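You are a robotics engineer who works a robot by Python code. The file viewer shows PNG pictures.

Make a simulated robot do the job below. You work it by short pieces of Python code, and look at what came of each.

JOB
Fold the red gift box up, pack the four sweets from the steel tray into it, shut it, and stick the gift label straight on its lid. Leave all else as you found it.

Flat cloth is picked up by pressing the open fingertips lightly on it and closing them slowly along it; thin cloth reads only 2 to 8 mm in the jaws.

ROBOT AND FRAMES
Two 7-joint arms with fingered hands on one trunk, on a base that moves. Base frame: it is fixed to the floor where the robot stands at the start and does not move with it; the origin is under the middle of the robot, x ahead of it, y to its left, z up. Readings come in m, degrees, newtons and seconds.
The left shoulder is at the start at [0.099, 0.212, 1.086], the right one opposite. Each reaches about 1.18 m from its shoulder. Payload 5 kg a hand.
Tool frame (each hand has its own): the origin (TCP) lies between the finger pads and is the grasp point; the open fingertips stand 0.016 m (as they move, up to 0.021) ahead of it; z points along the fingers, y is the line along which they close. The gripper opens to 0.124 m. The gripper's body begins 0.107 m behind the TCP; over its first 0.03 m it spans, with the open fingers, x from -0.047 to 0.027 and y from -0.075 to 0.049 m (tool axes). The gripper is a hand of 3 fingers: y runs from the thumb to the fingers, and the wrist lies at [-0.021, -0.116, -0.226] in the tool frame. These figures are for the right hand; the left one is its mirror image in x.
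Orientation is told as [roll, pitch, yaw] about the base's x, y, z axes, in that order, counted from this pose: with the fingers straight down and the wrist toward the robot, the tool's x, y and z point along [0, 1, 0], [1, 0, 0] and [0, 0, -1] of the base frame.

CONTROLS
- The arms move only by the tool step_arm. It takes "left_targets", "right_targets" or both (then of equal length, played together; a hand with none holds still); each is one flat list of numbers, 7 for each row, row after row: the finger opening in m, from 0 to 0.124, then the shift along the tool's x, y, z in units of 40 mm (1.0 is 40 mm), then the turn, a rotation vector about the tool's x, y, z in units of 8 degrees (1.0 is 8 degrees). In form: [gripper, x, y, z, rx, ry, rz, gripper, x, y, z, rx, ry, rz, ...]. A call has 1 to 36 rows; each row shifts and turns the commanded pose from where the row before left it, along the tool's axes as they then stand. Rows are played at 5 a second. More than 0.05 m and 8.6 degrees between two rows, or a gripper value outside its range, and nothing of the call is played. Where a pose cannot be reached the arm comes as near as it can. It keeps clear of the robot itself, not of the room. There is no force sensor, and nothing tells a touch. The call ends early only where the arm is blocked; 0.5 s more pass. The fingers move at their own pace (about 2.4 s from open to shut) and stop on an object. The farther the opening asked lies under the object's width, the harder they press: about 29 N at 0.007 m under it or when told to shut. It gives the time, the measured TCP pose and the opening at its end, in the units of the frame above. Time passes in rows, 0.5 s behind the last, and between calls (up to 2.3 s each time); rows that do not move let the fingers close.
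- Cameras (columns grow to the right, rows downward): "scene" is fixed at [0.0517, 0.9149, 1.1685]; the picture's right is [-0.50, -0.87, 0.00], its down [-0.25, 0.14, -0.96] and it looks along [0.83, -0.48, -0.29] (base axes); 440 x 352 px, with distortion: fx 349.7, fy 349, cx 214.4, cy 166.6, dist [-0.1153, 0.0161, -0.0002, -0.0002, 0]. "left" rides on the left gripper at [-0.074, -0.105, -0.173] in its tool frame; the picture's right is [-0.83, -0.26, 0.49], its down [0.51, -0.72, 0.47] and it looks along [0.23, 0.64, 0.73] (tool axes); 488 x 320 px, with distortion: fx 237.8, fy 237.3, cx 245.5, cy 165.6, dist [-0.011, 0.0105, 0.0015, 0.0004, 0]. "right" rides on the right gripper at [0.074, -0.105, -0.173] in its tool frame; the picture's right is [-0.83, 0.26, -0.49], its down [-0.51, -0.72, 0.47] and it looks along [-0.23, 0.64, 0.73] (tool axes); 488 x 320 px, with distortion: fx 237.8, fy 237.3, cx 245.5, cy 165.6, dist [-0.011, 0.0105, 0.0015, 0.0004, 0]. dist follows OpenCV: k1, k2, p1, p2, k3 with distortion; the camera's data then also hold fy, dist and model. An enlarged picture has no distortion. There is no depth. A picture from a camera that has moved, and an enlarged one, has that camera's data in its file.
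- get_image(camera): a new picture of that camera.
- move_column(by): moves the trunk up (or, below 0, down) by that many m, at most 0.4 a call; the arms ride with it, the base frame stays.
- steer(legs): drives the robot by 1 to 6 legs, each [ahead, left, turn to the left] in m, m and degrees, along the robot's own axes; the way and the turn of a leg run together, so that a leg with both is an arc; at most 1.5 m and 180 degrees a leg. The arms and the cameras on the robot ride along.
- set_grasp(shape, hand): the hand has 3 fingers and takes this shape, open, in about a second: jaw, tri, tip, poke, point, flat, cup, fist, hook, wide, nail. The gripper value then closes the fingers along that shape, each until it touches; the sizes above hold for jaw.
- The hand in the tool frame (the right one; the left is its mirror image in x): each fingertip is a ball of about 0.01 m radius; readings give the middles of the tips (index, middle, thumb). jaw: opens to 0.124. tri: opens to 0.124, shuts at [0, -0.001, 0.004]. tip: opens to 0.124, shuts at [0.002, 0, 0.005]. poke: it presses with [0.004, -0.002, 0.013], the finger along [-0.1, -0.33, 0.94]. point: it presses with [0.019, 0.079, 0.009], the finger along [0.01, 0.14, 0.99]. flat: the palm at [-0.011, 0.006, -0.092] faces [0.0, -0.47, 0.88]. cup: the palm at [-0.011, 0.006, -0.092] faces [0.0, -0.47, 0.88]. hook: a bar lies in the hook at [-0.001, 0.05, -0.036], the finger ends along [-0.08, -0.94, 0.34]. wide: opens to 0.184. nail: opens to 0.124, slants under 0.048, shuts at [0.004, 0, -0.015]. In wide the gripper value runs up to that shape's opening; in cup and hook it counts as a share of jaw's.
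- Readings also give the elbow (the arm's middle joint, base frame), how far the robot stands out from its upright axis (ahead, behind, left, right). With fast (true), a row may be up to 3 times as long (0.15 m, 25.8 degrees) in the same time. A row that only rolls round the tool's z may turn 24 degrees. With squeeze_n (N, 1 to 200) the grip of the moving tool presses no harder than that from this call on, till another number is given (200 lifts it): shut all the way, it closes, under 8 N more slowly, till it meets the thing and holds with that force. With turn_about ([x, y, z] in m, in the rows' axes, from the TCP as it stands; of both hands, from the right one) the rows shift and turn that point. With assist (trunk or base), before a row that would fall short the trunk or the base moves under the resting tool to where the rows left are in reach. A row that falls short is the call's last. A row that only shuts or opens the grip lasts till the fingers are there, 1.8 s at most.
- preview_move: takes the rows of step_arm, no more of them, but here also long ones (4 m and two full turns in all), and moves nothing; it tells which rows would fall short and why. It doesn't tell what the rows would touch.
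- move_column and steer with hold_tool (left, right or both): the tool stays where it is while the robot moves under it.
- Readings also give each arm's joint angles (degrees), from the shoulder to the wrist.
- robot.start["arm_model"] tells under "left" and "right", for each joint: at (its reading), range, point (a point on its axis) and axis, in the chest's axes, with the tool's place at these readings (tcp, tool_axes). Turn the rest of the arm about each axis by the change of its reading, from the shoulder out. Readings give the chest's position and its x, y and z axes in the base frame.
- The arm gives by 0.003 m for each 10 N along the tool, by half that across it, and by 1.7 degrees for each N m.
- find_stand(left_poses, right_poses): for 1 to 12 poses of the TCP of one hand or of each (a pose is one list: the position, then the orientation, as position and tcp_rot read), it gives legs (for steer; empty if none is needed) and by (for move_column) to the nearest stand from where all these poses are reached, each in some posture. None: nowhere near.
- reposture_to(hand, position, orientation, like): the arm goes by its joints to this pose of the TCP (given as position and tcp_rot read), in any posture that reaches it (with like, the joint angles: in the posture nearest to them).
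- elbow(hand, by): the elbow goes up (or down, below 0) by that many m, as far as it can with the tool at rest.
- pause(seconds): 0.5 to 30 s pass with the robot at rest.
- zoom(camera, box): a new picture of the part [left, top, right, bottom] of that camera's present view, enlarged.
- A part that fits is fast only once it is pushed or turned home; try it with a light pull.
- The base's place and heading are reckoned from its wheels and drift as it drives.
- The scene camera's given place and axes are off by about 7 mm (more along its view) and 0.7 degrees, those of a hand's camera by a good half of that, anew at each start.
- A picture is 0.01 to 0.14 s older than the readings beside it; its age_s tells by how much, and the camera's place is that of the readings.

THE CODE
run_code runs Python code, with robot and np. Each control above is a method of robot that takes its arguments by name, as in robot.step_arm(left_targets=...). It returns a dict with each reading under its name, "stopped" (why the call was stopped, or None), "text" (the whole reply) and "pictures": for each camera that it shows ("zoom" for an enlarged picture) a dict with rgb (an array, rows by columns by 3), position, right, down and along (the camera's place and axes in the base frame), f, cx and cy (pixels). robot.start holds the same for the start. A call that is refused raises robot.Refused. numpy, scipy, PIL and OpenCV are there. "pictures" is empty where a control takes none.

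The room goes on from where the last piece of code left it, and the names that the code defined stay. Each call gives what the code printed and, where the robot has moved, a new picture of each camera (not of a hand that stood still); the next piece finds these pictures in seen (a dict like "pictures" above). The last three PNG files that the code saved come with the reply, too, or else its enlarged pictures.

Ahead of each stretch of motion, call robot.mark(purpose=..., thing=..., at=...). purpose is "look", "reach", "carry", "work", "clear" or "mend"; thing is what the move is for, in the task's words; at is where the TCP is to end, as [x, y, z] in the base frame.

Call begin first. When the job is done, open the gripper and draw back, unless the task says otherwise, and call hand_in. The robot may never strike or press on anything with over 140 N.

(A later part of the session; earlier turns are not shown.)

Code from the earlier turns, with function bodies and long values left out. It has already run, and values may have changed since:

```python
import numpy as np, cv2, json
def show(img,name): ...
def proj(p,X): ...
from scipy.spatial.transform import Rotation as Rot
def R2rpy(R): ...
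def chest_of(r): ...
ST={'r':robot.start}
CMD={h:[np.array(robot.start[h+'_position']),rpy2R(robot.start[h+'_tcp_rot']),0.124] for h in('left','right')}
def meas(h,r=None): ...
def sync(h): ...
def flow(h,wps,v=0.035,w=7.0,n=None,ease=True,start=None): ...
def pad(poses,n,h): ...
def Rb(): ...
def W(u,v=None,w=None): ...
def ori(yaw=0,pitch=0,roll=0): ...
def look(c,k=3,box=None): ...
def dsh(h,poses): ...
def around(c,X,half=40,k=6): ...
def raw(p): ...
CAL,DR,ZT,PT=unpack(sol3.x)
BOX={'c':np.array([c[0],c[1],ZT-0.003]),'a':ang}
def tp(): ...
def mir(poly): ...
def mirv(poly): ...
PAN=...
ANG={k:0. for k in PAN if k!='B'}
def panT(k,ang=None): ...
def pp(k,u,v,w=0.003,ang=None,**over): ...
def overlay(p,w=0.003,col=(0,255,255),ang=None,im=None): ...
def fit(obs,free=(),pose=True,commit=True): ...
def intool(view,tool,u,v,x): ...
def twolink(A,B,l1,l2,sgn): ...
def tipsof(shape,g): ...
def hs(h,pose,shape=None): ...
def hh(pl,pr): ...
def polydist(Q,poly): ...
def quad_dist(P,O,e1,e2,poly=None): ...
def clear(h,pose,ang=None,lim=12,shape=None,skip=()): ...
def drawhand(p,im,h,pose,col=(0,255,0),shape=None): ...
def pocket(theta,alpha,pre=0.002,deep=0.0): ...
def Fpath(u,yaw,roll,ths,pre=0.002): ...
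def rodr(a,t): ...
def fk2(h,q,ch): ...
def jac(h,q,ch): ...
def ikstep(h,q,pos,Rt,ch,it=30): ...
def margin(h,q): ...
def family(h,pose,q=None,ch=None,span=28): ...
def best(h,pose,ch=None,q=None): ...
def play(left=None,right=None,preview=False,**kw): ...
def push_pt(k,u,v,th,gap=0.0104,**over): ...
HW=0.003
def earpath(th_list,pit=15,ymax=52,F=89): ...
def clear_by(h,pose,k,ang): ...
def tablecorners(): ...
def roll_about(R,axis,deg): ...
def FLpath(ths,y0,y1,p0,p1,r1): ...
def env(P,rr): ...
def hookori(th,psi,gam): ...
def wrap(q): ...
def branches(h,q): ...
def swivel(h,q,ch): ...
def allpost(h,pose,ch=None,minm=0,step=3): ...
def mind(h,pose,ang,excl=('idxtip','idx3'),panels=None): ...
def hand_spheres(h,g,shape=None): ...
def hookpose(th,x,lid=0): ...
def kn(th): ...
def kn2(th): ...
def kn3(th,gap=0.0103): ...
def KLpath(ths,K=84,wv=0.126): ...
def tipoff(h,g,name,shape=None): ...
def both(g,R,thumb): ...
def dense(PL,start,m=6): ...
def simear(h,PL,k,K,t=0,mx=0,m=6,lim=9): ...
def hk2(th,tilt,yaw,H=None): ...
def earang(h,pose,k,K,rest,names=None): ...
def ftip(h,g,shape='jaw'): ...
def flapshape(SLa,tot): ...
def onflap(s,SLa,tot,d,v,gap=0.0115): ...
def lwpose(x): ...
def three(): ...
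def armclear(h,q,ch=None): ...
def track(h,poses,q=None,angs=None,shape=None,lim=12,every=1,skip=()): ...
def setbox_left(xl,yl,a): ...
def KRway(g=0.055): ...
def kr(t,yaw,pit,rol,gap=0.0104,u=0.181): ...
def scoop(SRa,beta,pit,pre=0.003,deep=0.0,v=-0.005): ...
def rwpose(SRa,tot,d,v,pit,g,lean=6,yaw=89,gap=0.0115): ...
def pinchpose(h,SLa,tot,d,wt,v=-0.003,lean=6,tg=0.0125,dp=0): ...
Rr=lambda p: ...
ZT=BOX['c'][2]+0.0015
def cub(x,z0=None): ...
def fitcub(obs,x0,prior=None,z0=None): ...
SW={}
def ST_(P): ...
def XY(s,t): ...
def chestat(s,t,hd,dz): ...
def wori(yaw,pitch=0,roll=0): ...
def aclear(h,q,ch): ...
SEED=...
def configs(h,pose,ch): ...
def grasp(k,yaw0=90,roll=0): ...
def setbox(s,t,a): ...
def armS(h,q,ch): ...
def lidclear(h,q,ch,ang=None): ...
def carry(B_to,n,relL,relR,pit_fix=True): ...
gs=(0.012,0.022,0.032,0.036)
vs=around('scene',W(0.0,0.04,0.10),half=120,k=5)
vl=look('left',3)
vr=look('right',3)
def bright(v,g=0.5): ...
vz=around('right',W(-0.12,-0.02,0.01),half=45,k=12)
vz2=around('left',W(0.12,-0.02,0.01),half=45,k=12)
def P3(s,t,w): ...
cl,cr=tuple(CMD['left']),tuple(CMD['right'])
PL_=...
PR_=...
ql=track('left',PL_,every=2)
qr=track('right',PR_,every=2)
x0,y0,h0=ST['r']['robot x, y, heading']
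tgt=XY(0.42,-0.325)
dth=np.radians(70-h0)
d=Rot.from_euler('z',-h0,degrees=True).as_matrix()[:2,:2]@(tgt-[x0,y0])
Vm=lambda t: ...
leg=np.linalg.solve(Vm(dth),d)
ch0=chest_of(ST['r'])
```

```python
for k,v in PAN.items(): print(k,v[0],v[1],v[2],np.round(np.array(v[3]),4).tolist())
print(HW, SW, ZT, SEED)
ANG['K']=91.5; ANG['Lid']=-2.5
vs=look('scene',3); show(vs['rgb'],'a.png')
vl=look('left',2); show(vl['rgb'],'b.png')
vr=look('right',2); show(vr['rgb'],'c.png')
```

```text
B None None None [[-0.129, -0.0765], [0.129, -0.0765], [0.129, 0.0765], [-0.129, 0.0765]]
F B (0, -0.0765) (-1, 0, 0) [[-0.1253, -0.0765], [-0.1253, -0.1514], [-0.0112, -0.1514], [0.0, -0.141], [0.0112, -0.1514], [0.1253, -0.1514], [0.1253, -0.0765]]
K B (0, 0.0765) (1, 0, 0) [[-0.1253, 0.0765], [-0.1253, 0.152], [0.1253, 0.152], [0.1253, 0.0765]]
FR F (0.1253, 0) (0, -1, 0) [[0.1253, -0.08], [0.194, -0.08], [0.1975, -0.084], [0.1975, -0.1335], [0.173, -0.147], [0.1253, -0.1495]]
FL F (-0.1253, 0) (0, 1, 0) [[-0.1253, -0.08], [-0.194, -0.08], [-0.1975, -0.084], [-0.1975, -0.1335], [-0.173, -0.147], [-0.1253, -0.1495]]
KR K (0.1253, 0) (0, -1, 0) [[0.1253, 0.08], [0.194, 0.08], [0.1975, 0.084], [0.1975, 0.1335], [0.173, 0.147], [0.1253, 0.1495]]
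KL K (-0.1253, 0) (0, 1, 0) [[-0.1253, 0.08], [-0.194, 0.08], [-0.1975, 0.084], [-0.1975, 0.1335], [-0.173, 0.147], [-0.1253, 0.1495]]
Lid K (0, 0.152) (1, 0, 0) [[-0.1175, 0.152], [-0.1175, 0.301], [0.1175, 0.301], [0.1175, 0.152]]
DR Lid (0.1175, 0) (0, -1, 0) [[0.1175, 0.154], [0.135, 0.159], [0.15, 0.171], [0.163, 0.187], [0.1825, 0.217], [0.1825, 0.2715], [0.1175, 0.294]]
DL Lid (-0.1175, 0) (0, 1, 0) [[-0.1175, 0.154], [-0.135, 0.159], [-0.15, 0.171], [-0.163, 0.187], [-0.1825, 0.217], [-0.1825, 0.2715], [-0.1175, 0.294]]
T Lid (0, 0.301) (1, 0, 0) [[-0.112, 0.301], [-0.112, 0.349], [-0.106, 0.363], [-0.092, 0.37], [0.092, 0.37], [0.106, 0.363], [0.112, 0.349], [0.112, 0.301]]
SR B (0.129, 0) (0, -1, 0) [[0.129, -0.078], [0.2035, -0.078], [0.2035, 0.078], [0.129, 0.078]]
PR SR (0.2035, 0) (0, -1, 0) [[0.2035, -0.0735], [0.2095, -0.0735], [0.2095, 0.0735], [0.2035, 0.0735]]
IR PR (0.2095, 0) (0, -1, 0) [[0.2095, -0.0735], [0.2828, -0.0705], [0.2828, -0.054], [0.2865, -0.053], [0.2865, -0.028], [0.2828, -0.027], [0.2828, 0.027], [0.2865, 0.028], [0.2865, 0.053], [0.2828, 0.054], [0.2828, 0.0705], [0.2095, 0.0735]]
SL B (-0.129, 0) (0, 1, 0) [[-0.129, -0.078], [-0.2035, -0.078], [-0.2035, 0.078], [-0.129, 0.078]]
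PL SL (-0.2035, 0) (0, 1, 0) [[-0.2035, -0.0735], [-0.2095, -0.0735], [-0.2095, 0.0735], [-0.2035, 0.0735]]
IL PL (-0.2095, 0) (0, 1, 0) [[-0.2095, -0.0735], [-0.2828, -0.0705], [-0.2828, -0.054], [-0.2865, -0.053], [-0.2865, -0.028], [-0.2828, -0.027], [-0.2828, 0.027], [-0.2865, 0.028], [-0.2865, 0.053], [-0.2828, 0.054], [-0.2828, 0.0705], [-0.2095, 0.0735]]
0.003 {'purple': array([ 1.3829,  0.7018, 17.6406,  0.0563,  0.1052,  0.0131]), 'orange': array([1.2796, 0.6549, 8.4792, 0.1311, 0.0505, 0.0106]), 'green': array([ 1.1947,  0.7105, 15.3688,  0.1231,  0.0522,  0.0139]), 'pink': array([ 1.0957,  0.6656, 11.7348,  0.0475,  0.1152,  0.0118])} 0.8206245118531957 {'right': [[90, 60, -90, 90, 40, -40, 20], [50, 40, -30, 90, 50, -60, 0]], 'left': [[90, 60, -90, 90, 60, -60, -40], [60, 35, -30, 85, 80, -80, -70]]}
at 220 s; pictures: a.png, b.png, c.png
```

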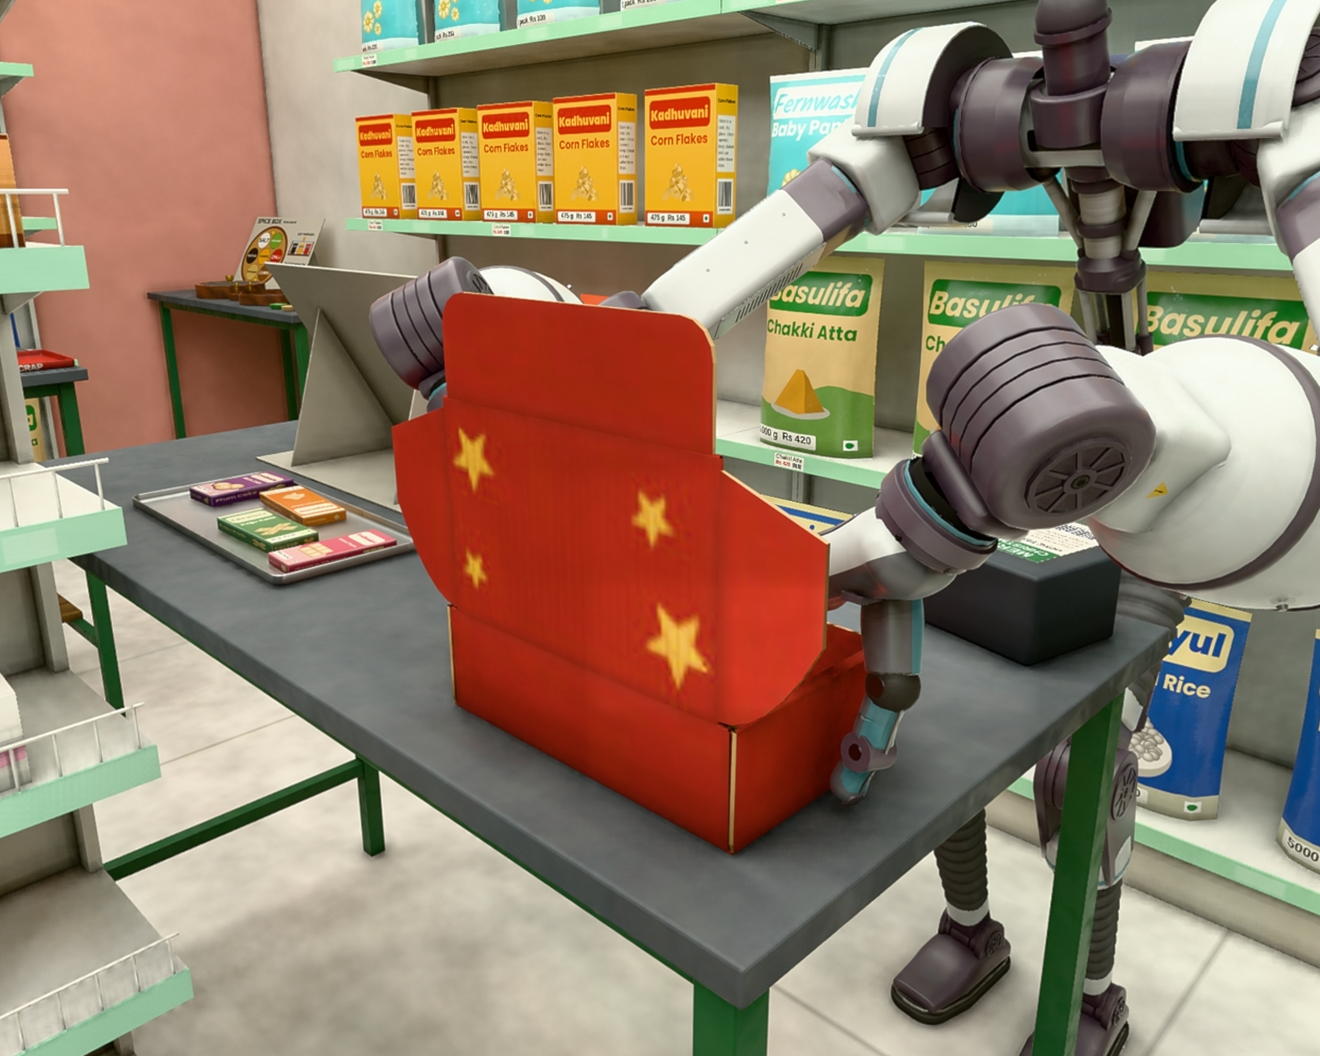

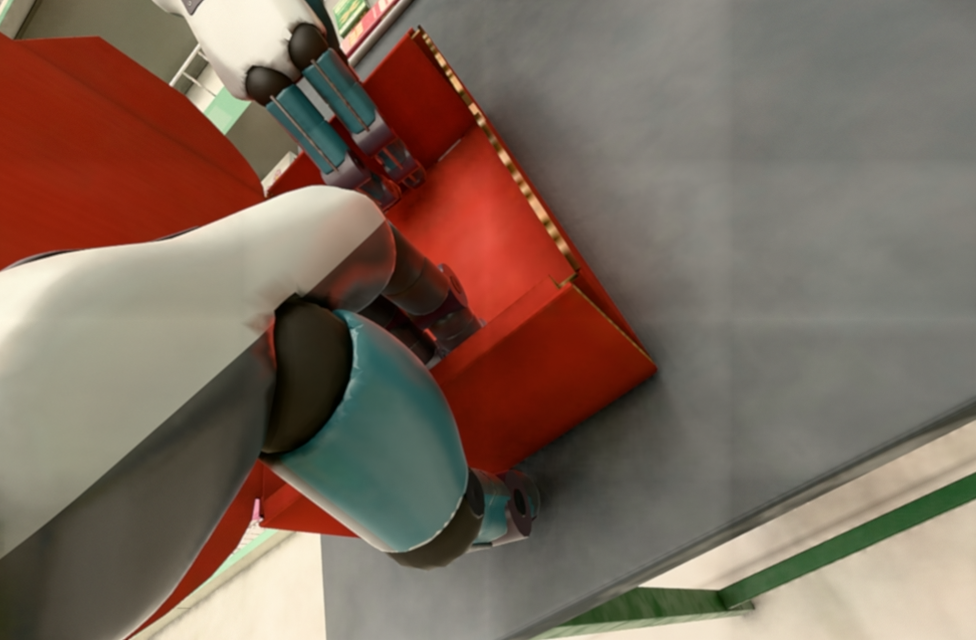

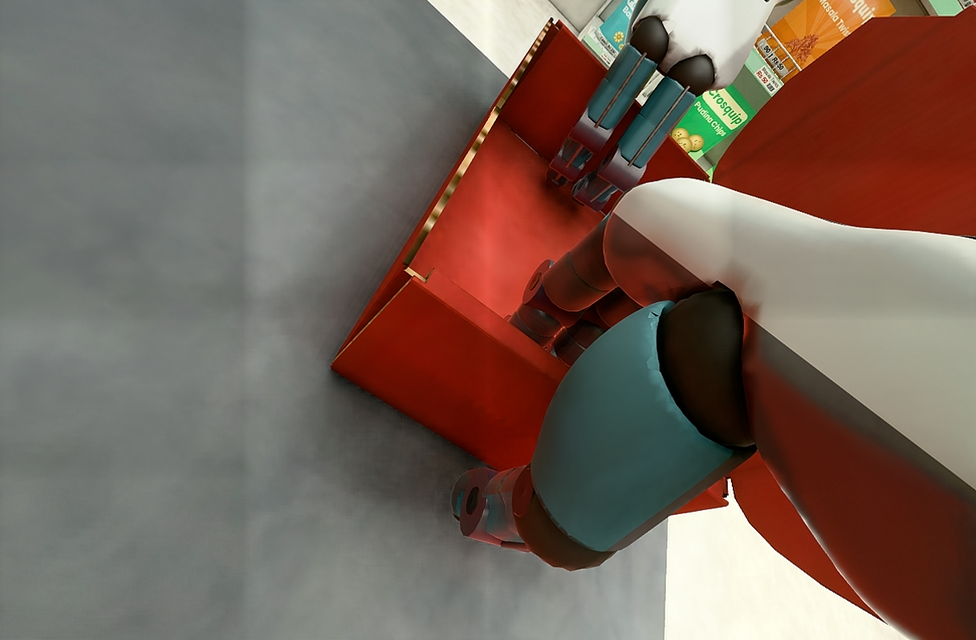

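```python
def dump(h,PP):
    for p in PP: print(np.round(np.r_[ST_(p[0]),p[0][2]-0.8191],3),np.round(R2rpy(p[1]),0),round(p[2],3))
dump('left',PL_); print(); dump('right',PR_)
qL=track('left',PL_); qR=track('right',PR_)
```

```text
[0.054 0.403 0.042] [ 8.  0. 14.] 0.039
[0.054 0.403 0.076] [ 8.  0. 14.] 0.045
[0.055 0.396 0.113] [ 6. -0. 20.] 0.053
[0.051 0.384 0.124] [ 5. -1. 26.] 0.059
[0.041 0.362 0.13 ] [ 4. -2. 31.] 0.065
[0.025 0.331 0.133] [ 2. -2. 37.] 0.071
[0.003 0.292 0.135] [ 1. -3. 43.] 0.077
[-0.01   0.27   0.135] [-0. -3. 46.] 0.08

[0.3   0.406 0.049] [  -6.    0. -165.] 0.038
[0.3   0.405 0.088] [  -6.   -1. -165.] 0.041
[0.3   0.394 0.125] [  -6.   -3. -167.] 0.045
[0.301 0.371 0.135] [  -5.   -7. -169.] 0.047
[0.303 0.334 0.142] [  -4.  -12. -172.] 0.049
[0.305 0.29  0.147] [  -3.  -16. -175.] 0.052
[0.308 0.245 0.15 ] [  -1.  -20. -177.] 0.054
[0.311 0.205 0.15 ] [ -0. -23. 180.] 0.055
[0.314 0.167 0.15 ] [ -0. -26. 178.] 0.056
[0.317 0.129 0.149] [ -0. -28. 176.] 0.057
[0.32  0.091 0.148] [ -1. -31. 174.] 0.058
[0.324 0.052 0.146] [ -0. -34. 171.] 0.059
[0.328 0.014 0.142] [ -0. -37. 169.] 0.06
[ 0.33  -0.005  0.14 ] [ -0. -38. 168.] 0.06
0 [-0.121 -0.004  0.042] 0.039  [ 71  32 -28  79  76 -87 -68] 27 arm {} {'SL': (8, 'thtip')}
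1 [-0.121 -0.004  0.076] 0.045  [ 72  33 -28  81  77 -90 -66] 25 arm {} {'SL': (11, 'thtip')}
2 [-0.12  -0.01   0.113] 0.053  [ 73  34 -26  84  77 -90 -57] 24 arm {} {}
3 [-0.124 -0.023  0.124] 0.059  [ 71  35 -25  88  76 -89 -50] 25 arm {} {}
4 [-0.135 -0.045  0.13 ] 0.065  [ 68  37 -23  93  75 -88 -43] 26 arm {} {}
5 [-0.151 -0.075  0.133] 0.071  [ 64  40 -20  99  75 -87 -36] 28 arm {} {}
6 [-0.174 -0.114  0.135] 0.077  [ 58  44 -15 106  76 -85 -29] 29 arm {} {}
7 [-0.187 -0.136  0.135] 0.08  [ 54  47 -13 110  76 -84 -26] 30 arm {} {}
0 [ 0.125 -0.004  0.049] 0.038  [ 80  19 -43  74  75 -82 -60] 32 arm {'sign': 54} {'SR': (11, 'thtip')}
1 [ 0.125 -0.005  0.088] 0.041  [ 82  20 -42  75  76 -84 -57] 30 arm {'sign': 54} {}
2 [ 0.125 -0.016  0.125] 0.045  [ 82  21 -40  80  78 -84 -53] 30 arm {'sign': 50} {}
3 [ 0.126 -0.039  0.135] 0.047  [ 78  23 -38  85  79 -83 -49] 32 arm {'sign': 47} {}
4 [ 0.127 -0.076  0.142] 0.049  [ 74  26 -35  93  81 -81 -44] 34 arm {'sign': 46} {}
5 [ 0.129 -0.121  0.147] 0.052  [ 68  29 -32 102  82 -78 -39] 37 arm {'sign': 54} {}
6 [ 0.131 -0.166  0.15 ] 0.054  [ 62  32 -28 109  83 -75 -35] 34 arm {} {}
7 [ 0.133 -0.205  0.15 ] 0.055  [ 56  34 -25 116  83 -71 -32] 27 arm {} {}
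8 [ 0.136 -0.243  0.15 ] 0.056  [ 50  37 -22 123  82 -67 -29] 21 arm {} {}
9 [ 0.138 -0.282  0.149] 0.057  [ 44  39 -19 129  81 -63 -28] 15 arm {} {}
10 [ 0.141 -0.32   0.148] 0.058  [ 36  41 -15 135  80 -59 -27] 9 arm {} {}
11 [ 0.144 -0.358  0.146] 0.059  [ 27  42 -11 140  79 -54 -27] 4 arm {} {}
12 [ 0.148 -0.396  0.142] 0.06  [ 17  43  -7 145  78 -49 -29] 0 arm {} {}
13 [ 0.149 -0.416  0.14 ] 0.06  [ 12  43  -4 147  78 -46 -31] -2 arm {} {}
at 220 s; pictures: none, as the robot has not moved
```

```python
ch0=chest_of(ST['r']); x0,y0,hd0=ST['r']['robot x, y, heading']
def arcposes(leg,n=10):
    out=[]
    x0,y0,hd0=ST['r']['robot x, y, heading']
    for f in np.linspace(0,1,n+1):
        # twist integration
        th=np.radians(leg[2]*f); 
        V_=np.eye(2) if abs(th)<1e-6 else np.array([[np.sin(th),-(1-np.cos(th))],[1-np.cos(th),np.sin(th)]])/th
        d=V_@np.array(leg[:2])*f; h=np.radians(hd0); d=np.array([[np.cos(h),-np.sin(h)],[np.sin(h),np.cos(h)]])@d
        out.append((x0+d[0],y0+d[1],hd0+leg[2]*f))
    return out
def simleg(leg,qs,gs,n=8):
    ch0=chest_of(ST['r']); x0,y0,hd0=ST['r']['robot x, y, heading']
    for (x,y,hd) in arcposes(leg,n):
        Rz=Rot.from_euler('z',hd-hd0,degrees=True).as_matrix(); chx=(Rz@(ch0[0]-[x0,y0,0])+[x,y,0],Rz@ch0[1]); o=[]
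        for h in('left','right'):
            p,R,P,_=fk2(h,qs[h],chx); n_,Ps,rr=hs(h,(p,R,gs[h])); e=env(Ps,rr)
            o.append((h[0],np.round(np.r_[ST_(p),p[2]-0.8191],3).tolist(),'elb t %.2f'%ST_(P[3])[1],{k:round(v.min()*1000) for k,v in e.items() if v.min()<0.12},'arm',np.round(np.array(aclear(h,qs[h],chx))*1000).astype(int).tolist(),clear(h,(p,R,gs[h]),lim=40)))
        print(np.round(ST_([x,y]),3),round(hd,1)); [print('    ',*k) for k in o]
PR_=flow('right',[(CMD['right'][0]+[0,0,0.085],None,0.043),(P3(0.31,0.24,0.15),ori(76,22,0),0.054),(P3(0.325,0.06,0.145),ori(64,36,0),0.06)],v=0.04)
dump('right',PR_)
qR=track('right',PR_,every=3); qL=track('left',PL_,every=9)
leg=[0.1456,-0.1373,-32.1]
simleg(leg,{'left':qL,'right':qR},{'left':0.08,'right':0.06})
```

```text
[0.3   0.406 0.053] [  -6.    0. -165.] 0.037
[0.3   0.406 0.094] [  -6.    0. -165.] 0.04
[0.3   0.405 0.117] [  -6.   -1. -165.] 0.043
[0.301 0.388 0.129] [  -5.   -6. -168.] 0.046
[0.303 0.352 0.139] [  -4.  -10. -170.] 0.048
[0.306 0.306 0.146] [  -3.  -15. -173.] 0.05
[0.309 0.26  0.15 ] [  -1.  -20. -177.] 0.053
[0.311 0.223 0.15 ] [  -0.  -23. -179.] 0.055
[0.314 0.187 0.15 ] [ -0. -26. 178.] 0.056
[0.317 0.151 0.149] [ -0. -29. 176.] 0.057
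[0.32  0.115 0.148] [ -0. -32. 174.] 0.058
[0.323 0.078 0.146] [ -0. -35. 171.] 0.059
[0.325 0.06  0.145] [  0. -36. 170.] 0.06
0 [ 0.125 -0.004  0.053] 0.037  [ 80  19 -43  74  75 -82 -60] 32 arm {'sign': 54} {'SR': (11, 'thtip')}
3 [ 0.126 -0.022  0.129] 0.046  [ 81  21 -39  81  79 -84 -52] 30 arm {'sign': 48} {}
6 [ 0.132 -0.15   0.149] 0.053  [ 64  31 -29 106  84 -75 -37] 37 arm {} {}
9 [ 0.138 -0.26   0.149] 0.057  [ 46  37 -20 126  82 -64 -30] 18 arm {} {}
12 [ 0.145 -0.351  0.145] 0.06  [ 26  41 -10 139  79 -53 -28] 4 arm {} {}
0 [-0.121 -0.004  0.042] 0.039  [ 71  32 -28  79  76 -87 -68] 27 arm {} {'SL': (8, 'thtip')}
7 [-0.187 -0.136  0.135] 0.08  [ 54  47 -13 110  76 -84 -26] 30 arm {} {}
[ 0.245 -0.417] 102.1
     l [-0.01, 0.27, 0.135] elb t -0.13 {} arm [753, 835] {}
     r [0.325, 0.06, 0.145] elb t -0.34 {'table': 109} arm [184, 553] {}
[ 0.264 -0.4  ] 98.1
     l [0.057, 0.303, 0.135] elb t -0.08 {'table': 119} arm [691, 759] {}
     r [0.377, 0.07, 0.145] elb t -0.36 {'table': 109} arm [165, 548] {}
[ 0.284 -0.385] 94.1
     l [0.127, 0.331, 0.135] elb t -0.03 {'table': 119} arm [628, 683] {}
     r [0.429, 0.076, 0.145] elb t -0.38 {'table': 109} arm [158, 550] {}
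[ 0.304 -0.371] 90.1
     l [0.198, 0.354, 0.135] elb t 0.02 {'table': 119} arm [565, 607] {}
     r [0.482, 0.079, 0.145] elb t -0.41 {'table': 109} arm [162, 558] {}
[ 0.326 -0.359] 86.0
     l [0.271, 0.372, 0.135] elb t 0.06 {'table': 119} arm [502, 531] {}
     r [0.535, 0.078, 0.145] elb t -0.43 {'table': 109} arm [174, 572] {}
[ 0.349 -0.348] 82.0
     l [0.345, 0.385, 0.135] elb t 0.11 {'table': 119} arm [439, 454] {'PR': (37, 'thtip'), 'IR': (39, 'thtip')}
     r [0.587, 0.073, 0.145] elb t -0.46 {'sign': 87, 'table': 109} arm [189, 590] {'sign': (87, 'thtip')}
[ 0.372 -0.338] 78.0
     l [0.419, 0.393, 0.135] elb t 0.14 {'table': 119} arm [378, 379] {}
     r [0.639, 0.064, 0.145] elb t -0.48 {'sign': 59, 'table': 109} arm [206, 610] {'sign': (59, 'midtip')}
[ 0.396 -0.331] 74.0
     l [0.494, 0.395, 0.135] elb t 0.17 {'table': 119} arm [319, 306] {}
     r [0.691, 0.052, 0.145] elb t -0.51 {'sign': 49, 'table': 109} arm [226, 633] {'sign': (49, 'midtip')}
[ 0.42  -0.325] 70.0
     l [0.569, 0.393, 0.135] elb t 0.20 {'table': 119} arm [262, 236] {}
     r [0.741, 0.037, 0.145] elb t -0.54 {'sign': 62, 'table': 109} arm [248, 659] {'sign': (62, 'midtip')}
at 220 s; pictures: none, as the robot has not moved
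```

```python
PR_=flow('right',[(CMD['right'][0]+[0,0,0.085],None,0.043),(P3(0.32,0.24,0.15),ori(76,22,0),0.054),(P3(0.385,0.05,0.135),ori(60,36,0),0.06)],v=0.042)
qR=track('right',PR_,every=3); 
simleg(leg,{'left':qL,'right':qR},{'left':0.08,'right':0.06},n=6)
r=play(PL_,PR_,preview=True)
```

```text
0 [ 0.125 -0.004  0.052] 0.037  [ 80  19 -43  74  75 -82 -60] 32 arm {'sign': 54} {'SR': (11, 'thtip')}
3 [ 0.126 -0.019  0.128] 0.045  [ 81  21 -39  80  79 -84 -53] 30 arm {'sign': 48} {}
6 [ 0.138 -0.141  0.149] 0.052  [ 65  31 -29 105  84 -76 -38] 38 arm {'sign': 56} {}
9 [ 0.161 -0.245  0.149] 0.056  [ 47  39 -19 123  84 -65 -31] 20 arm {} {}
12 [ 0.198 -0.345  0.139] 0.059  [ 21  45  -3 138  85 -52 -32] 6 arm {} {}
13 [ 0.205 -0.361  0.135] 0.06  [ 16  45   0 139  86 -50 -34] 4 arm {} {}
[ 0.245 -0.417] 102.1
     l [-0.01, 0.27, 0.135] elb t -0.13 {} arm [753, 835] {}
     r [0.385, 0.05, 0.135] elb t -0.40 {'table': 99} arm [174, 566] {}
[ 0.27  -0.395] 96.8
     l [0.08, 0.313, 0.135] elb t -0.06 {'table': 119} arm [670, 734] {}
     r [0.453, 0.057, 0.135] elb t -0.43 {'table': 99} arm [170, 572] {}
[ 0.297 -0.375] 91.4
     l [0.174, 0.347, 0.135] elb t 0.00 {'table': 119} arm [586, 633] {}
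     r [0.521, 0.057, 0.135] elb t -0.46 {'table': 99} arm [183, 588] {}
[ 0.326 -0.359] 86.0
     l [0.271, 0.372, 0.135] elb t 0.06 {'table': 119} arm [502, 531] {}
     r [0.589, 0.051, 0.135] elb t -0.50 {'sign': 96, 'table': 99} arm [202, 611] {'sign': (96, 'thtip')}
[ 0.356 -0.344] 80.7
     l [0.369, 0.388, 0.135] elb t 0.12 {'table': 119} arm [419, 429] {}
     r [0.657, 0.039, 0.135] elb t -0.53 {'sign': 62, 'table': 99} arm [226, 639] {'sign': (62, 'midtip')}
[ 0.388 -0.333] 75.4
     l [0.469, 0.395, 0.135] elb t 0.16 {'table': 119} arm [338, 330] {}
     r [0.723, 0.021, 0.135] elb t -0.57 {'sign': 71, 'table': 99} arm [254, 672] {'sign': (71, 'midtip')}
[ 0.42  -0.325] 70.0
     l [0.569, 0.393, 0.135] elb t 0.20 {'table': 119} arm [262, 236] {}
     r [0.786, -0.004, 0.135] elb t -0.60 {'sign': 91, 'table': 101} arm [285, 709] {'sign': (91, 'midtip')}
14 rows; every row is in reach
left fingertips at the last pose, as now bent (base frame): [[0.515, 0.397, 0.951], [0.498, 0.414, 0.951], [0.471, 0.363, 0.949]]
right fingertips at the last pose, as now bent (base frame): [[0.904, 0.27, 0.965], [0.909, 0.293, 0.966], [0.952, 0.267, 0.934]]
at 220 s; pictures: scene
```

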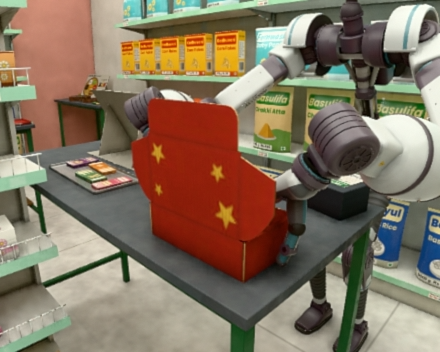

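```python
robot.mark(purpose='clear',thing='red gift box',at=[float(x) for x in PL_[-1][0]])
PLx=flow('left',[(CMD['left'][0]+Rb()@[-0.002,0,0.085],None,0.046),(P3(0.04,0.36,0.13),ori(-76,3,0),0.065),(P3(-0.01,0.27,0.135),ori(-60,3,0),0.08)],n=len(PR_))
qL=track('left',PLx,every=2)
r=play(PLx,PR_)
vs=look('scene',3); show(overlay(vs),'a.png')
vl=look('left',2); show(overlay(vl),'b.png')
vr=look('right',2); show(overlay(vr),'c.png')
```

```text
0 [-0.121 -0.004  0.039] 0.037  [ 70  32 -28  79  76 -87 -68] 27 arm {} {'FL': (11, 'thtip'), 'KL': (12, 'thtip'), 'SL': (7, 'thtip')}
2 [-0.122 -0.004  0.089] 0.042  [ 73  33 -28  81  77 -90 -65] 24 arm {} {}
4 [-0.123 -0.005  0.114] 0.048  [ 74  33 -27  82  78 -92 -62] 23 arm {} {}
6 [-0.129 -0.024  0.125] 0.057  [ 72  35 -25  86  78 -91 -52] 23 arm {} {}
8 [-0.137 -0.051  0.131] 0.066  [ 68  37 -22  92  78 -90 -43] 25 arm {} {}
10 [-0.154 -0.084  0.133] 0.072  [ 63  41 -19 100  77 -87 -35] 27 arm {} {}
12 [-0.179 -0.125  0.135] 0.078  [ 56  45 -14 108  76 -85 -27] 30 arm {} {}
13 [-0.187 -0.136  0.135] 0.08  [ 54  47 -13 110  76 -84 -26] 30 arm {} {}
t=223.3 stopped: None
  left [0.4903 0.3826 0.9553] rot [0.3, -3.0, 45.7] w 0.0776 err mm [-0.4 -0.6  1.2] deg 0.3 elbow [0.3198, -0.0816, 0.9686] q [54.0, 46.6, -12.3, 110.0, 76.0, -84.4, -25.7]
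  right [0.9303 0.2723 0.9525] rot [-0.5, -35.7, 165.8] w 0.058 err mm [ 1.3 -0.3 -1.6] deg 0.6 elbow [1.4356, -0.0641, 0.9] q [15.6, 43.7, 0.6, 139.5, 84.8, -50.5, -34.3]
at 223 s; pictures: scene, right, left, a.png, b.png, c.png
```

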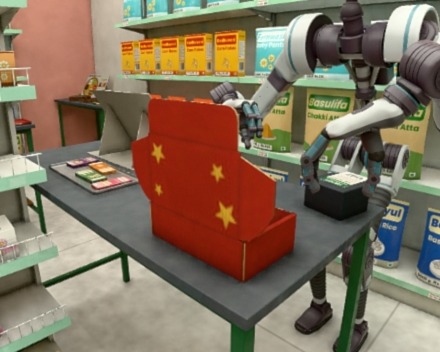

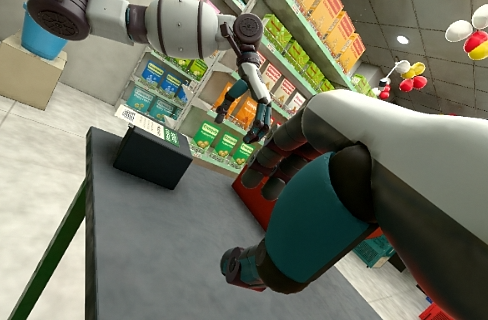

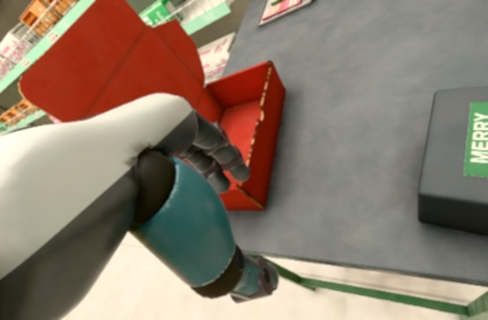

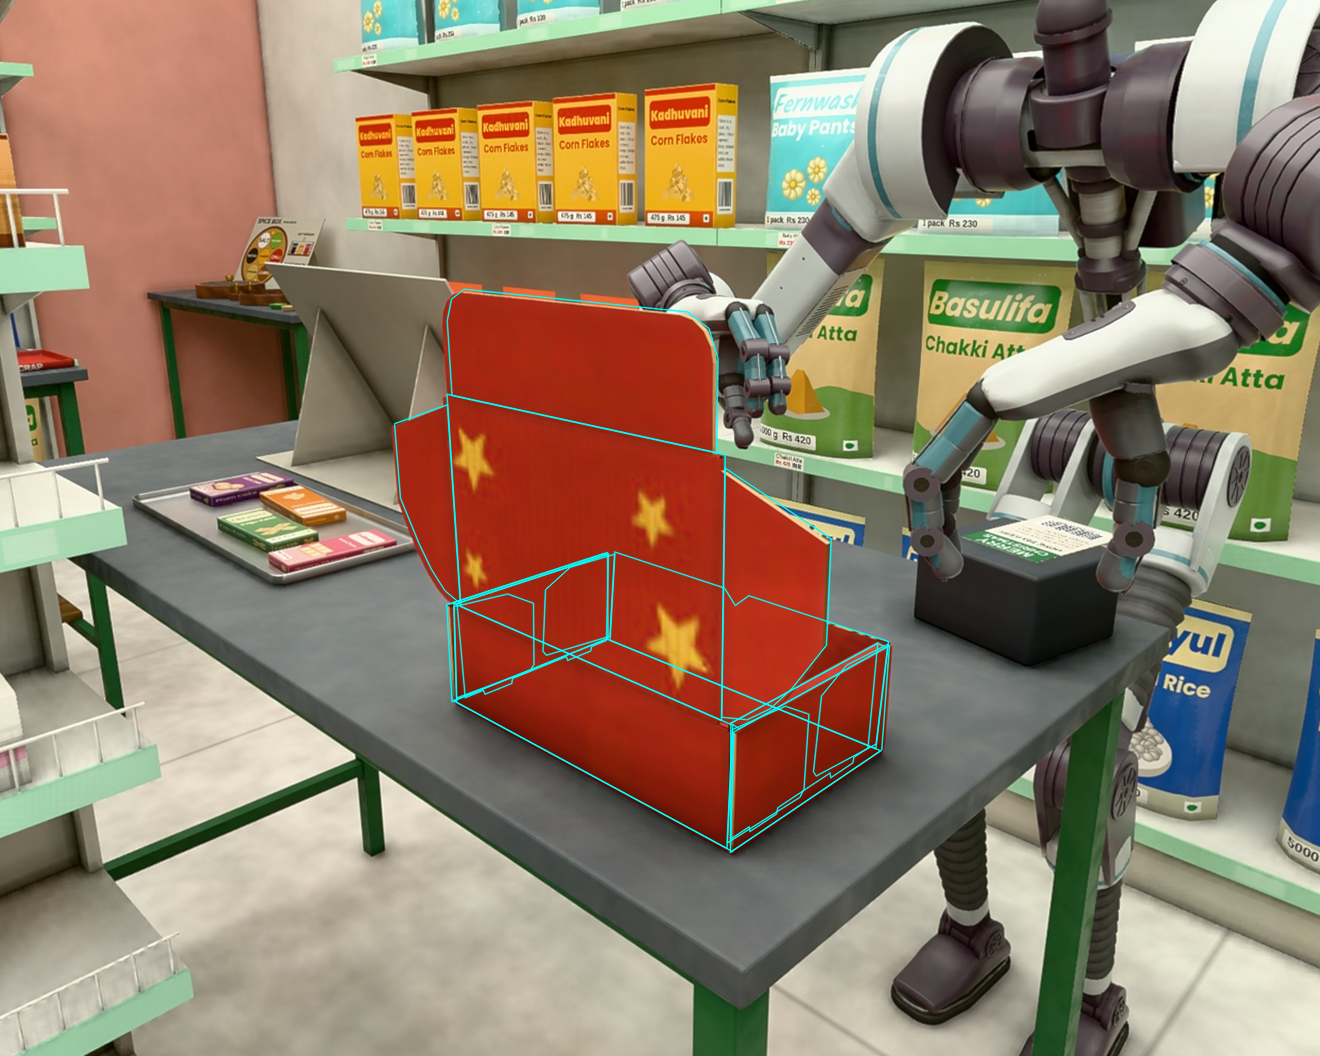

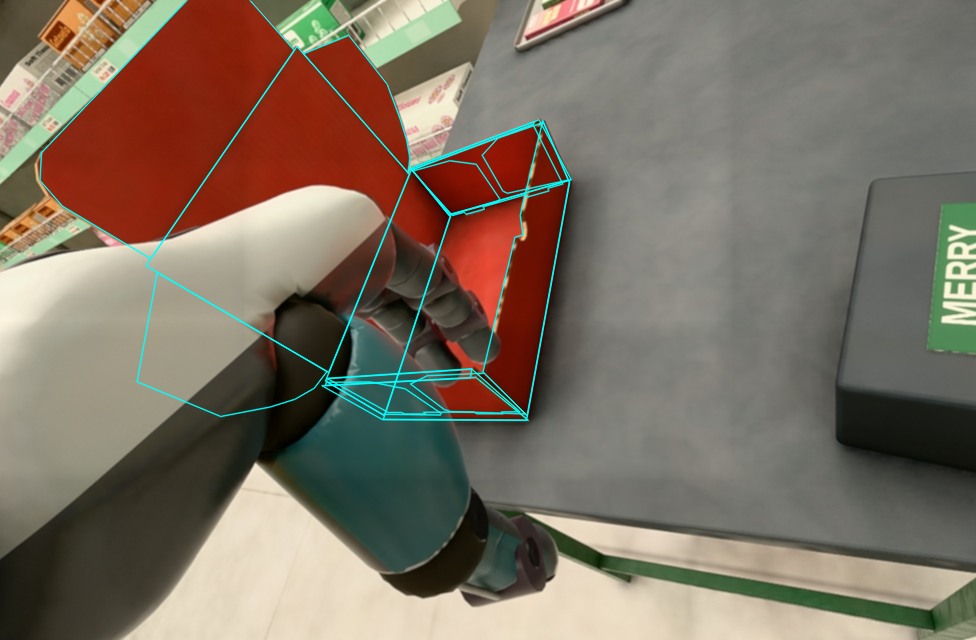

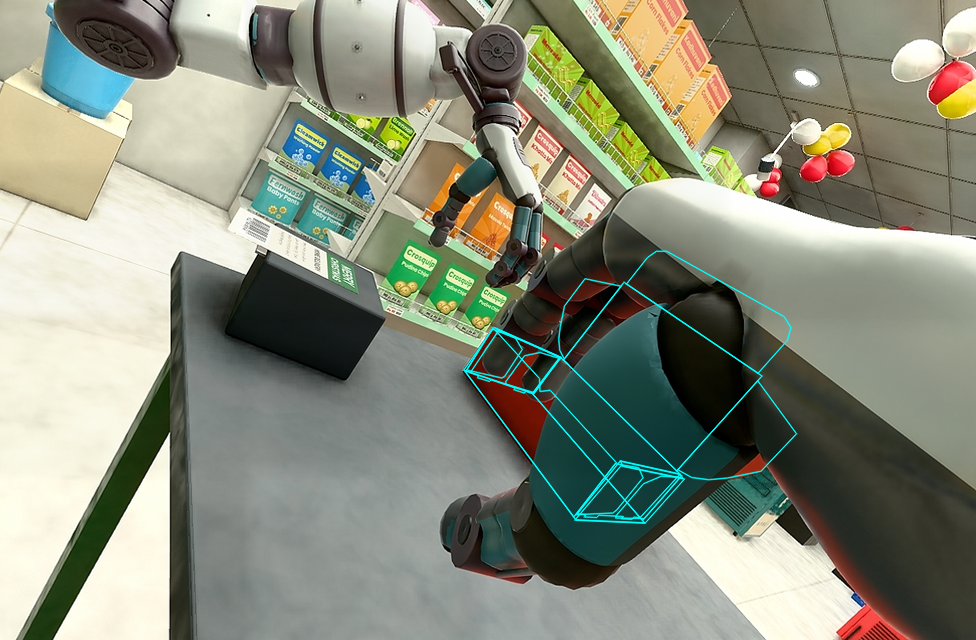

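```python
LABV={}
LABV['r1']=around('right',[0.635,0.17,0.885],half=55,k=8); show(LABV['r1']['rgb'],'a.png')
LABV['s1']=around('scene',[0.635,0.19,0.885],half=50,k=9); show(LABV['s1']['rgb'],'b.png')
LABV['l1']=look('left',5,[400,70,488,250]); show(LABV['l1']['rgb'],'c.png')
REF0={'scene':look('scene',3),'left':look('left',3),'BOX':{k:np.copy(v) for k,v in BOX.items()},'DR':DR[0].copy()}
```

```text
at 223 s; pictures: a.png, b.png, c.png
```

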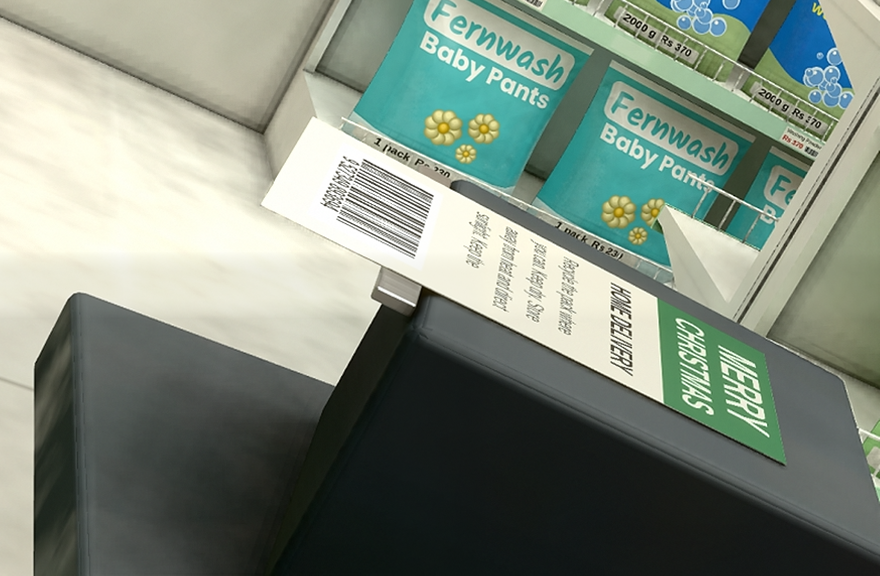

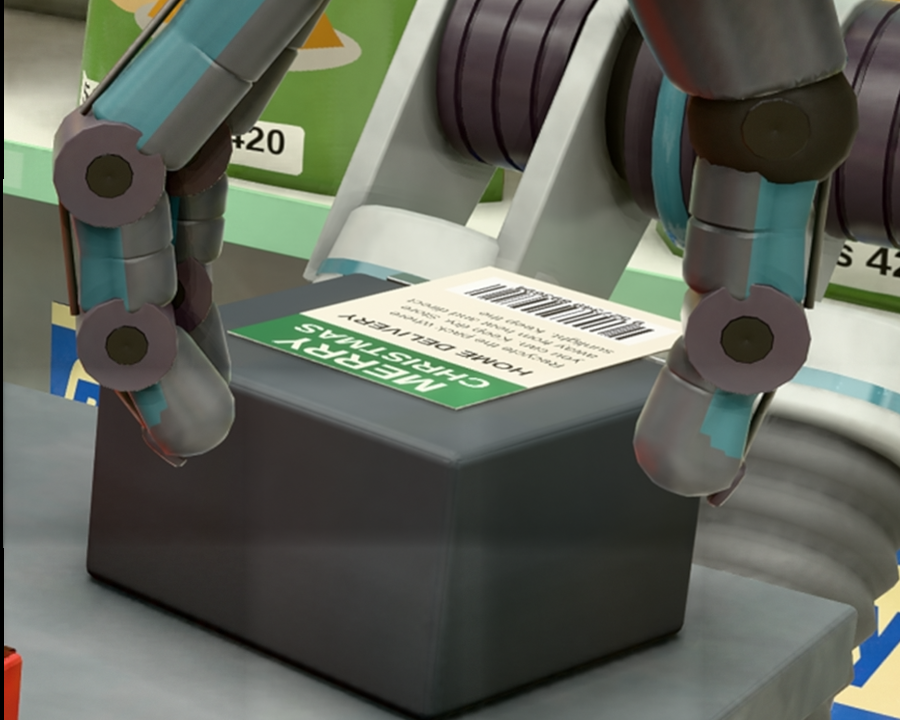

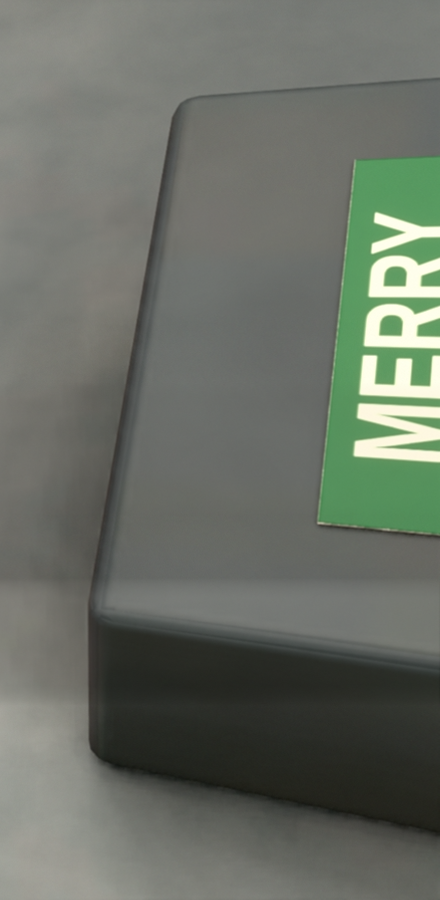

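```python
chN=chestat(0.42,-0.325,70,0)
q=np.array(ST['r']['left_joint angles'])
def rep(name,pose,q,ch,shape='jaw'):
    # go there in small steps from present fk
    p0,R0,_,_=fk2('left',q,ch)
    for p_ in dense([pose],(p0,R0,pose[2]),12): q,ok=ikstep('left',q,p_[0],p_[1],ch,40)
    print(name,ok,np.round(q).astype(int),'m',int(margin('left',q)[0]),'sw',int(swivel('left',q,ch)),'sign/rack',np.round(np.array(aclear('left',q,ch))*1000).astype(int),'lid',int(lidclear('left',q,ch)*1000),clear('left',pose,lim=20,shape=shape))
    return q
for k,(u,v,g) in {'pink':(-0.04,0.003,0.07),'green':(0,0.03,0.124),'purple':(0.04,0.003,0.075),'orange':(0,-0.03,0.124)}.items():
    p,R=grasp(k,-90)
    q=rep(k,(p,R,g),q,chN)
    q=rep('  up',(p+[0,0,0.12],R,g),q,chN)
    q=rep('  over',(W(u,v,0.135),ori(-90),g),q,chN)
    q=rep('  in',(W(u,v,0.02),ori(-90),g),q,chN)
    q=rep('  over',(W(u,v,0.135),ori(-90),g),q,chN)
```

```text
pink True [ 55  38 -23 101  66 -79 -30] m 35 sw 45 sign/rack [187 167] lid 86 {'table': (3, 'idxtip')}
  up True [ 63  39 -21 105  70 -88 -23] m 26 sw 43 sign/rack [205 167] lid 96 {}
  over True [  6  56  47 101  95 -99 -59] m 16 sw 51 sign/rack [488 629] lid 45 {'T': (20, 'collar')}
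  in True [  5  50  40  97  89 -92 -68] m 22 sw 54 sign/rack [488 629] lid 8 {'table': (6, 'idxtip'), 'B': (3, 'idxtip'), 'FL': (15, 'th1'), 'KL': (15, 'th1'), 'Lid': (10, 'wrist'), 'DL': (6, 'wrist'), 'T': (11, 'wrist'), 'SL': (10, 'th1'), 'PL': (3, 'th1'), 'IL': (1, 'th1')}
  over True [  6  56  47 101  95 -99 -59] m 16 sw 51 sign/rack [488 629] lid 45 {'T': (20, 'collar')}
green True [ 65  29 -30  91  59 -77 -25] m 38 sw 41 sign/rack [142 101] lid 119 {'table': (3, 'idxtip')}
  up True [ 72  30 -29  95  62 -86 -19] m 28 sw 40 sign/rack [141 101] lid 111 {}
  over True [ 10  60  39  99  96 -94 -57] m 21 sw 55 sign/rack [488 585] lid 16 {'Lid': (14, 'palm'), 'T': (-10, 'collar')}
  in True [  9  54  32  95  91 -87 -65] m 27 sw 58 sign/rack [488 585] lid -28 {'table': (6, 'idxtip'), 'B': (3, 'idxtip'), 'K': (13, 'mid1'), 'Lid': (-26, 'wrist'), 'DL': (-22, 'wrist'), 'T': (-31, 'wrist')}
  over True [ 10  60  39  99  96 -94 -57] m 21 sw 55 sign/rack [488 585] lid 16 {'Lid': (14, 'palm'), 'T': (-10, 'collar')}
purple True [ 74  14 -41  78  50 -72 -16] m 37 sw 39 sign/rack [ 30 154] lid 211 {'sign': (51, 'cam'), 'table': (3, 'idxtip')}
  up True [ 81  14 -39  82  52 -81 -11] m 33 sw 38 sign/rack [ 17 154] lid 195 {'sign': (50, 'cam')}
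  over True [  5  61  39 106  97 -88 -52] m 26 sw 60 sign/rack [488 551] lid 27 {'T': (16, 'collar')}
  in True [  5  56  31 102  92 -82 -60] m 33 sw 62 sign/rack [488 551] lid -1 {'table': (6, 'idxtip'), 'B': (3, 'idxtip'), 'FR': (12, 'idx1'), 'KR': (5, 'mid1'), 'Lid': (-2, 'wrist'), 'DL': (14, 'wrist'), 'T': (-5, 'wrist'), 'SR': (8, 'mid1'), 'PR': (6, 'mid1'), 'IR': (-1, 'mid1')}
  over True [  5  61  39 106  97 -88 -52] m 26 sw 60 sign/rack [488 551] lid 27 {'T': (16, 'collar')}
orange True [ 68  26 -40  92  60 -75 -22] m 40 sw 45 sign/rack [ 73 154] lid 159 {'sign': (49, 'cam'), 'table': (3, 'idxtip')}
  up True [ 76  27 -38  96  64 -84 -16] m 31 sw 44 sign/rack [ 73 154] lid 143 {'sign': (49, 'cam')}
  over True [ -4  58  49 109  99 -90 -55] m 25 sw 60 sign/rack [488 597] lid 55 {}
  in True [ -5  54  39 105  94 -82 -62] m 32 sw 64 sign/rack [488 597] lid 31 {'table': (6, 'idxtip'), 'B': (3, 'idxtip')}
  over True [ -5  58  49 109  99 -90 -55] m 25 sw 60 sign/rack [488 597] lid 55 {}
at 223 s; pictures: none, as the robot has not moved
```

```python
def lean(R,deg,yaw=None):
    # lean the wrist toward the aisle (about the tool's closing axis)
    return R@Rot.from_euler('y',deg,degrees=True).as_matrix()
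R_=ori(-90); print(np.round(Rb().T@lean(R_,10),2))
def goto(pose,q,ch):
    p0,R0,_,_=fk2('left',q,ch)
    for p_ in dense([pose],(p0,R0,pose[2]),10): q,ok=ikstep('left',q,p_[0],p_[1],ch,30)
    return q,ok
sg=1 if (Rb().T@lean(R_,10))[1,2]>0 else -1
for s_,hd_,dz in [(0.42,70,0),(0.38,70,0),(0.46,70,0),(0.42,62,0),(0.38,62,0),(0.42,78,0),(0.34,62,0),(0.42,70,0.06),(0.38,62,0.06)]:
    ch=chestat(s_,-0.325,hd_,dz); q=np.array(ST['r']['left_joint angles']); o=[]
    p,R=grasp('pink',-90); q,ok=goto((p,R,0.07),q,ch)
    q,ok=goto((W(-0.04,0,0.02),lean(ori(-90),5*sg),0.07),q,ch); o.append(('box',ok,int(margin('left',q)[0]),int(q[3])))
    p,R=grasp('purple',-90); p=p+Rb()@[0,0.018,0]; R=lean(R,4*sg)
    q,ok=goto((p+[0,0,0.05],R,0.07),q,ch); o.append(('pu up',ok,int(aclear('left',q,ch)[0]*1000)))
    q,ok=goto((p,R,0.07),q,ch); o.append(('pu',ok,int(margin('left',q)[0]),int(q[3]),int(swivel('left',q,ch)),int(aclear('left',q,ch)[0]*1000)))
    print(s_,hd_,dz,o)
```

```text
[[-0.    1.   -0.  ]
 [ 0.98  0.    0.17]
 [ 0.17  0.   -0.98]]
0.42 70 0 [('box', True, 35, 100), ('pu up', True, 21), ('pu', True, 38, 77, 41, 32)]
0.38 70 0 [('box', True, 38, 103), ('pu up', True, 17), ('pu', True, 34, 71, 40, 28)]
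0.46 70 0 [('box', True, 32, 97), ('pu up', True, 23), ('pu', True, 42, 83, 42, 35)]
0.42 62 0 [('box', True, 31, 101), ('pu up', True, 30), ('pu', True, 44, 83, 44, 40)]
0.38 62 0 [('box', True, 34, 104), ('pu up', True, 28), ('pu', True, 43, 77, 43, 37)]
0.42 78 0 [('box', True, 39, 99), ('pu up', True, 8), ('pu', True, 28, 70, 38, 20)]
0.34 62 0 [('box', True, 37, 106), ('pu up', True, 24), ('pu', True, 39, 71, 42, 32)]
0.42 70 0.06 [('box', True, 44, 96), ('pu up', True, 5), ('pu', True, 36, 71, 39, 13)]
0.38 62 0.06 [('box', True, 43, 100), ('pu up', True, 14), ('pu', True, 41, 71, 41, 20)]
at 223 s; pictures: none, as the robot has not moved
```

```python
robot.mark(purpose='reach',thing='sweets on the steel tray',at=[float(x) for x in P3(0.569,0.393,0.135)])
r=robot.steer(legs=[leg]); ST['r']=r; print(r['text']); sync('left'); sync('right')
print(ST_(r['robot x, y, heading'][:2]),ST_(meas('left')[0]),ST_(meas('right')[0]))
vs=look('scene',3); show(overlay(vs),'a.png')
vl=look('left',3); 
def drawcub(p,im,x,col=(0,255,255),z0=None):
    P=cub(x,z0); U=proj(p,P)
    for a,b in [(0,1),(1,2),(2,3),(3,0),(0,4),(1,5),(2,6),(3,7),(4,5),(5,6),(6,7),(7,4)]:
        if np.abs(U[[a,b]]).max()<20000: cv2.line(im,tuple(map(int,np.round(U[a]*4))),tuple(map(int,np.round(U[b]*4))),col,1,cv2.LINE_AA,2)
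    return im
im=vl['rgb'].copy()
for k in SW: drawcub(vl,im,SW[k])
show(im,'b.png')
```

```text
time: 225.9
left_position: [1.014, 0.6507, 0.9554]
left_tcp_rot: [0.2, -2.9, 13.8]
left_width: 0.0781
left_shape: jaw
left_fingertips: [[-0.009, 0.0492, 0.0051], [0.0152, 0.0489, 0.0052], [0.0, -0.0501, 0.0037]]
left_joint angles: [54.2, 46.6, -12.5, 109.8, 76.1, -84.6, -25.7]
left_elbow: [0.6262, 0.3453, 0.9701]
right_position: [1.3302, 0.325, 0.9534]
right_tcp_rot: [-0.4, -35.6, 134.1]
right_width: 0.058
right_shape: jaw
right_fingertips: [[0.0091, 0.0382, 0.0053], [-0.0155, 0.0388, 0.0052], [-0.0001, -0.0402, 0.0028]]
right_joint angles: [15.9, 43.8, 0.5, 139.4, 84.8, -50.7, -34.1]
right_elbow: [1.5839, -0.2228, 0.8989]
trunk travel left (down, up): [-0.442, 0.121]
robot x, y, heading: [1.0583, -0.08, 70.2]
stands out: [0.743, 0.26, 0.649, 0.638]
chest position: [1.0761, -0.0323, 1.2578]
chest axes: [[0.303, 0.843, -0.4446], [-0.9411, 0.3381, -0.0004], [0.15, 0.4185, 0.8958]]
[ 0.4188 -0.324 ] [0.5645 0.3933] [ 0.786  -0.0029]
at 226 s; pictures: scene, right, left, a.png, b.png
```

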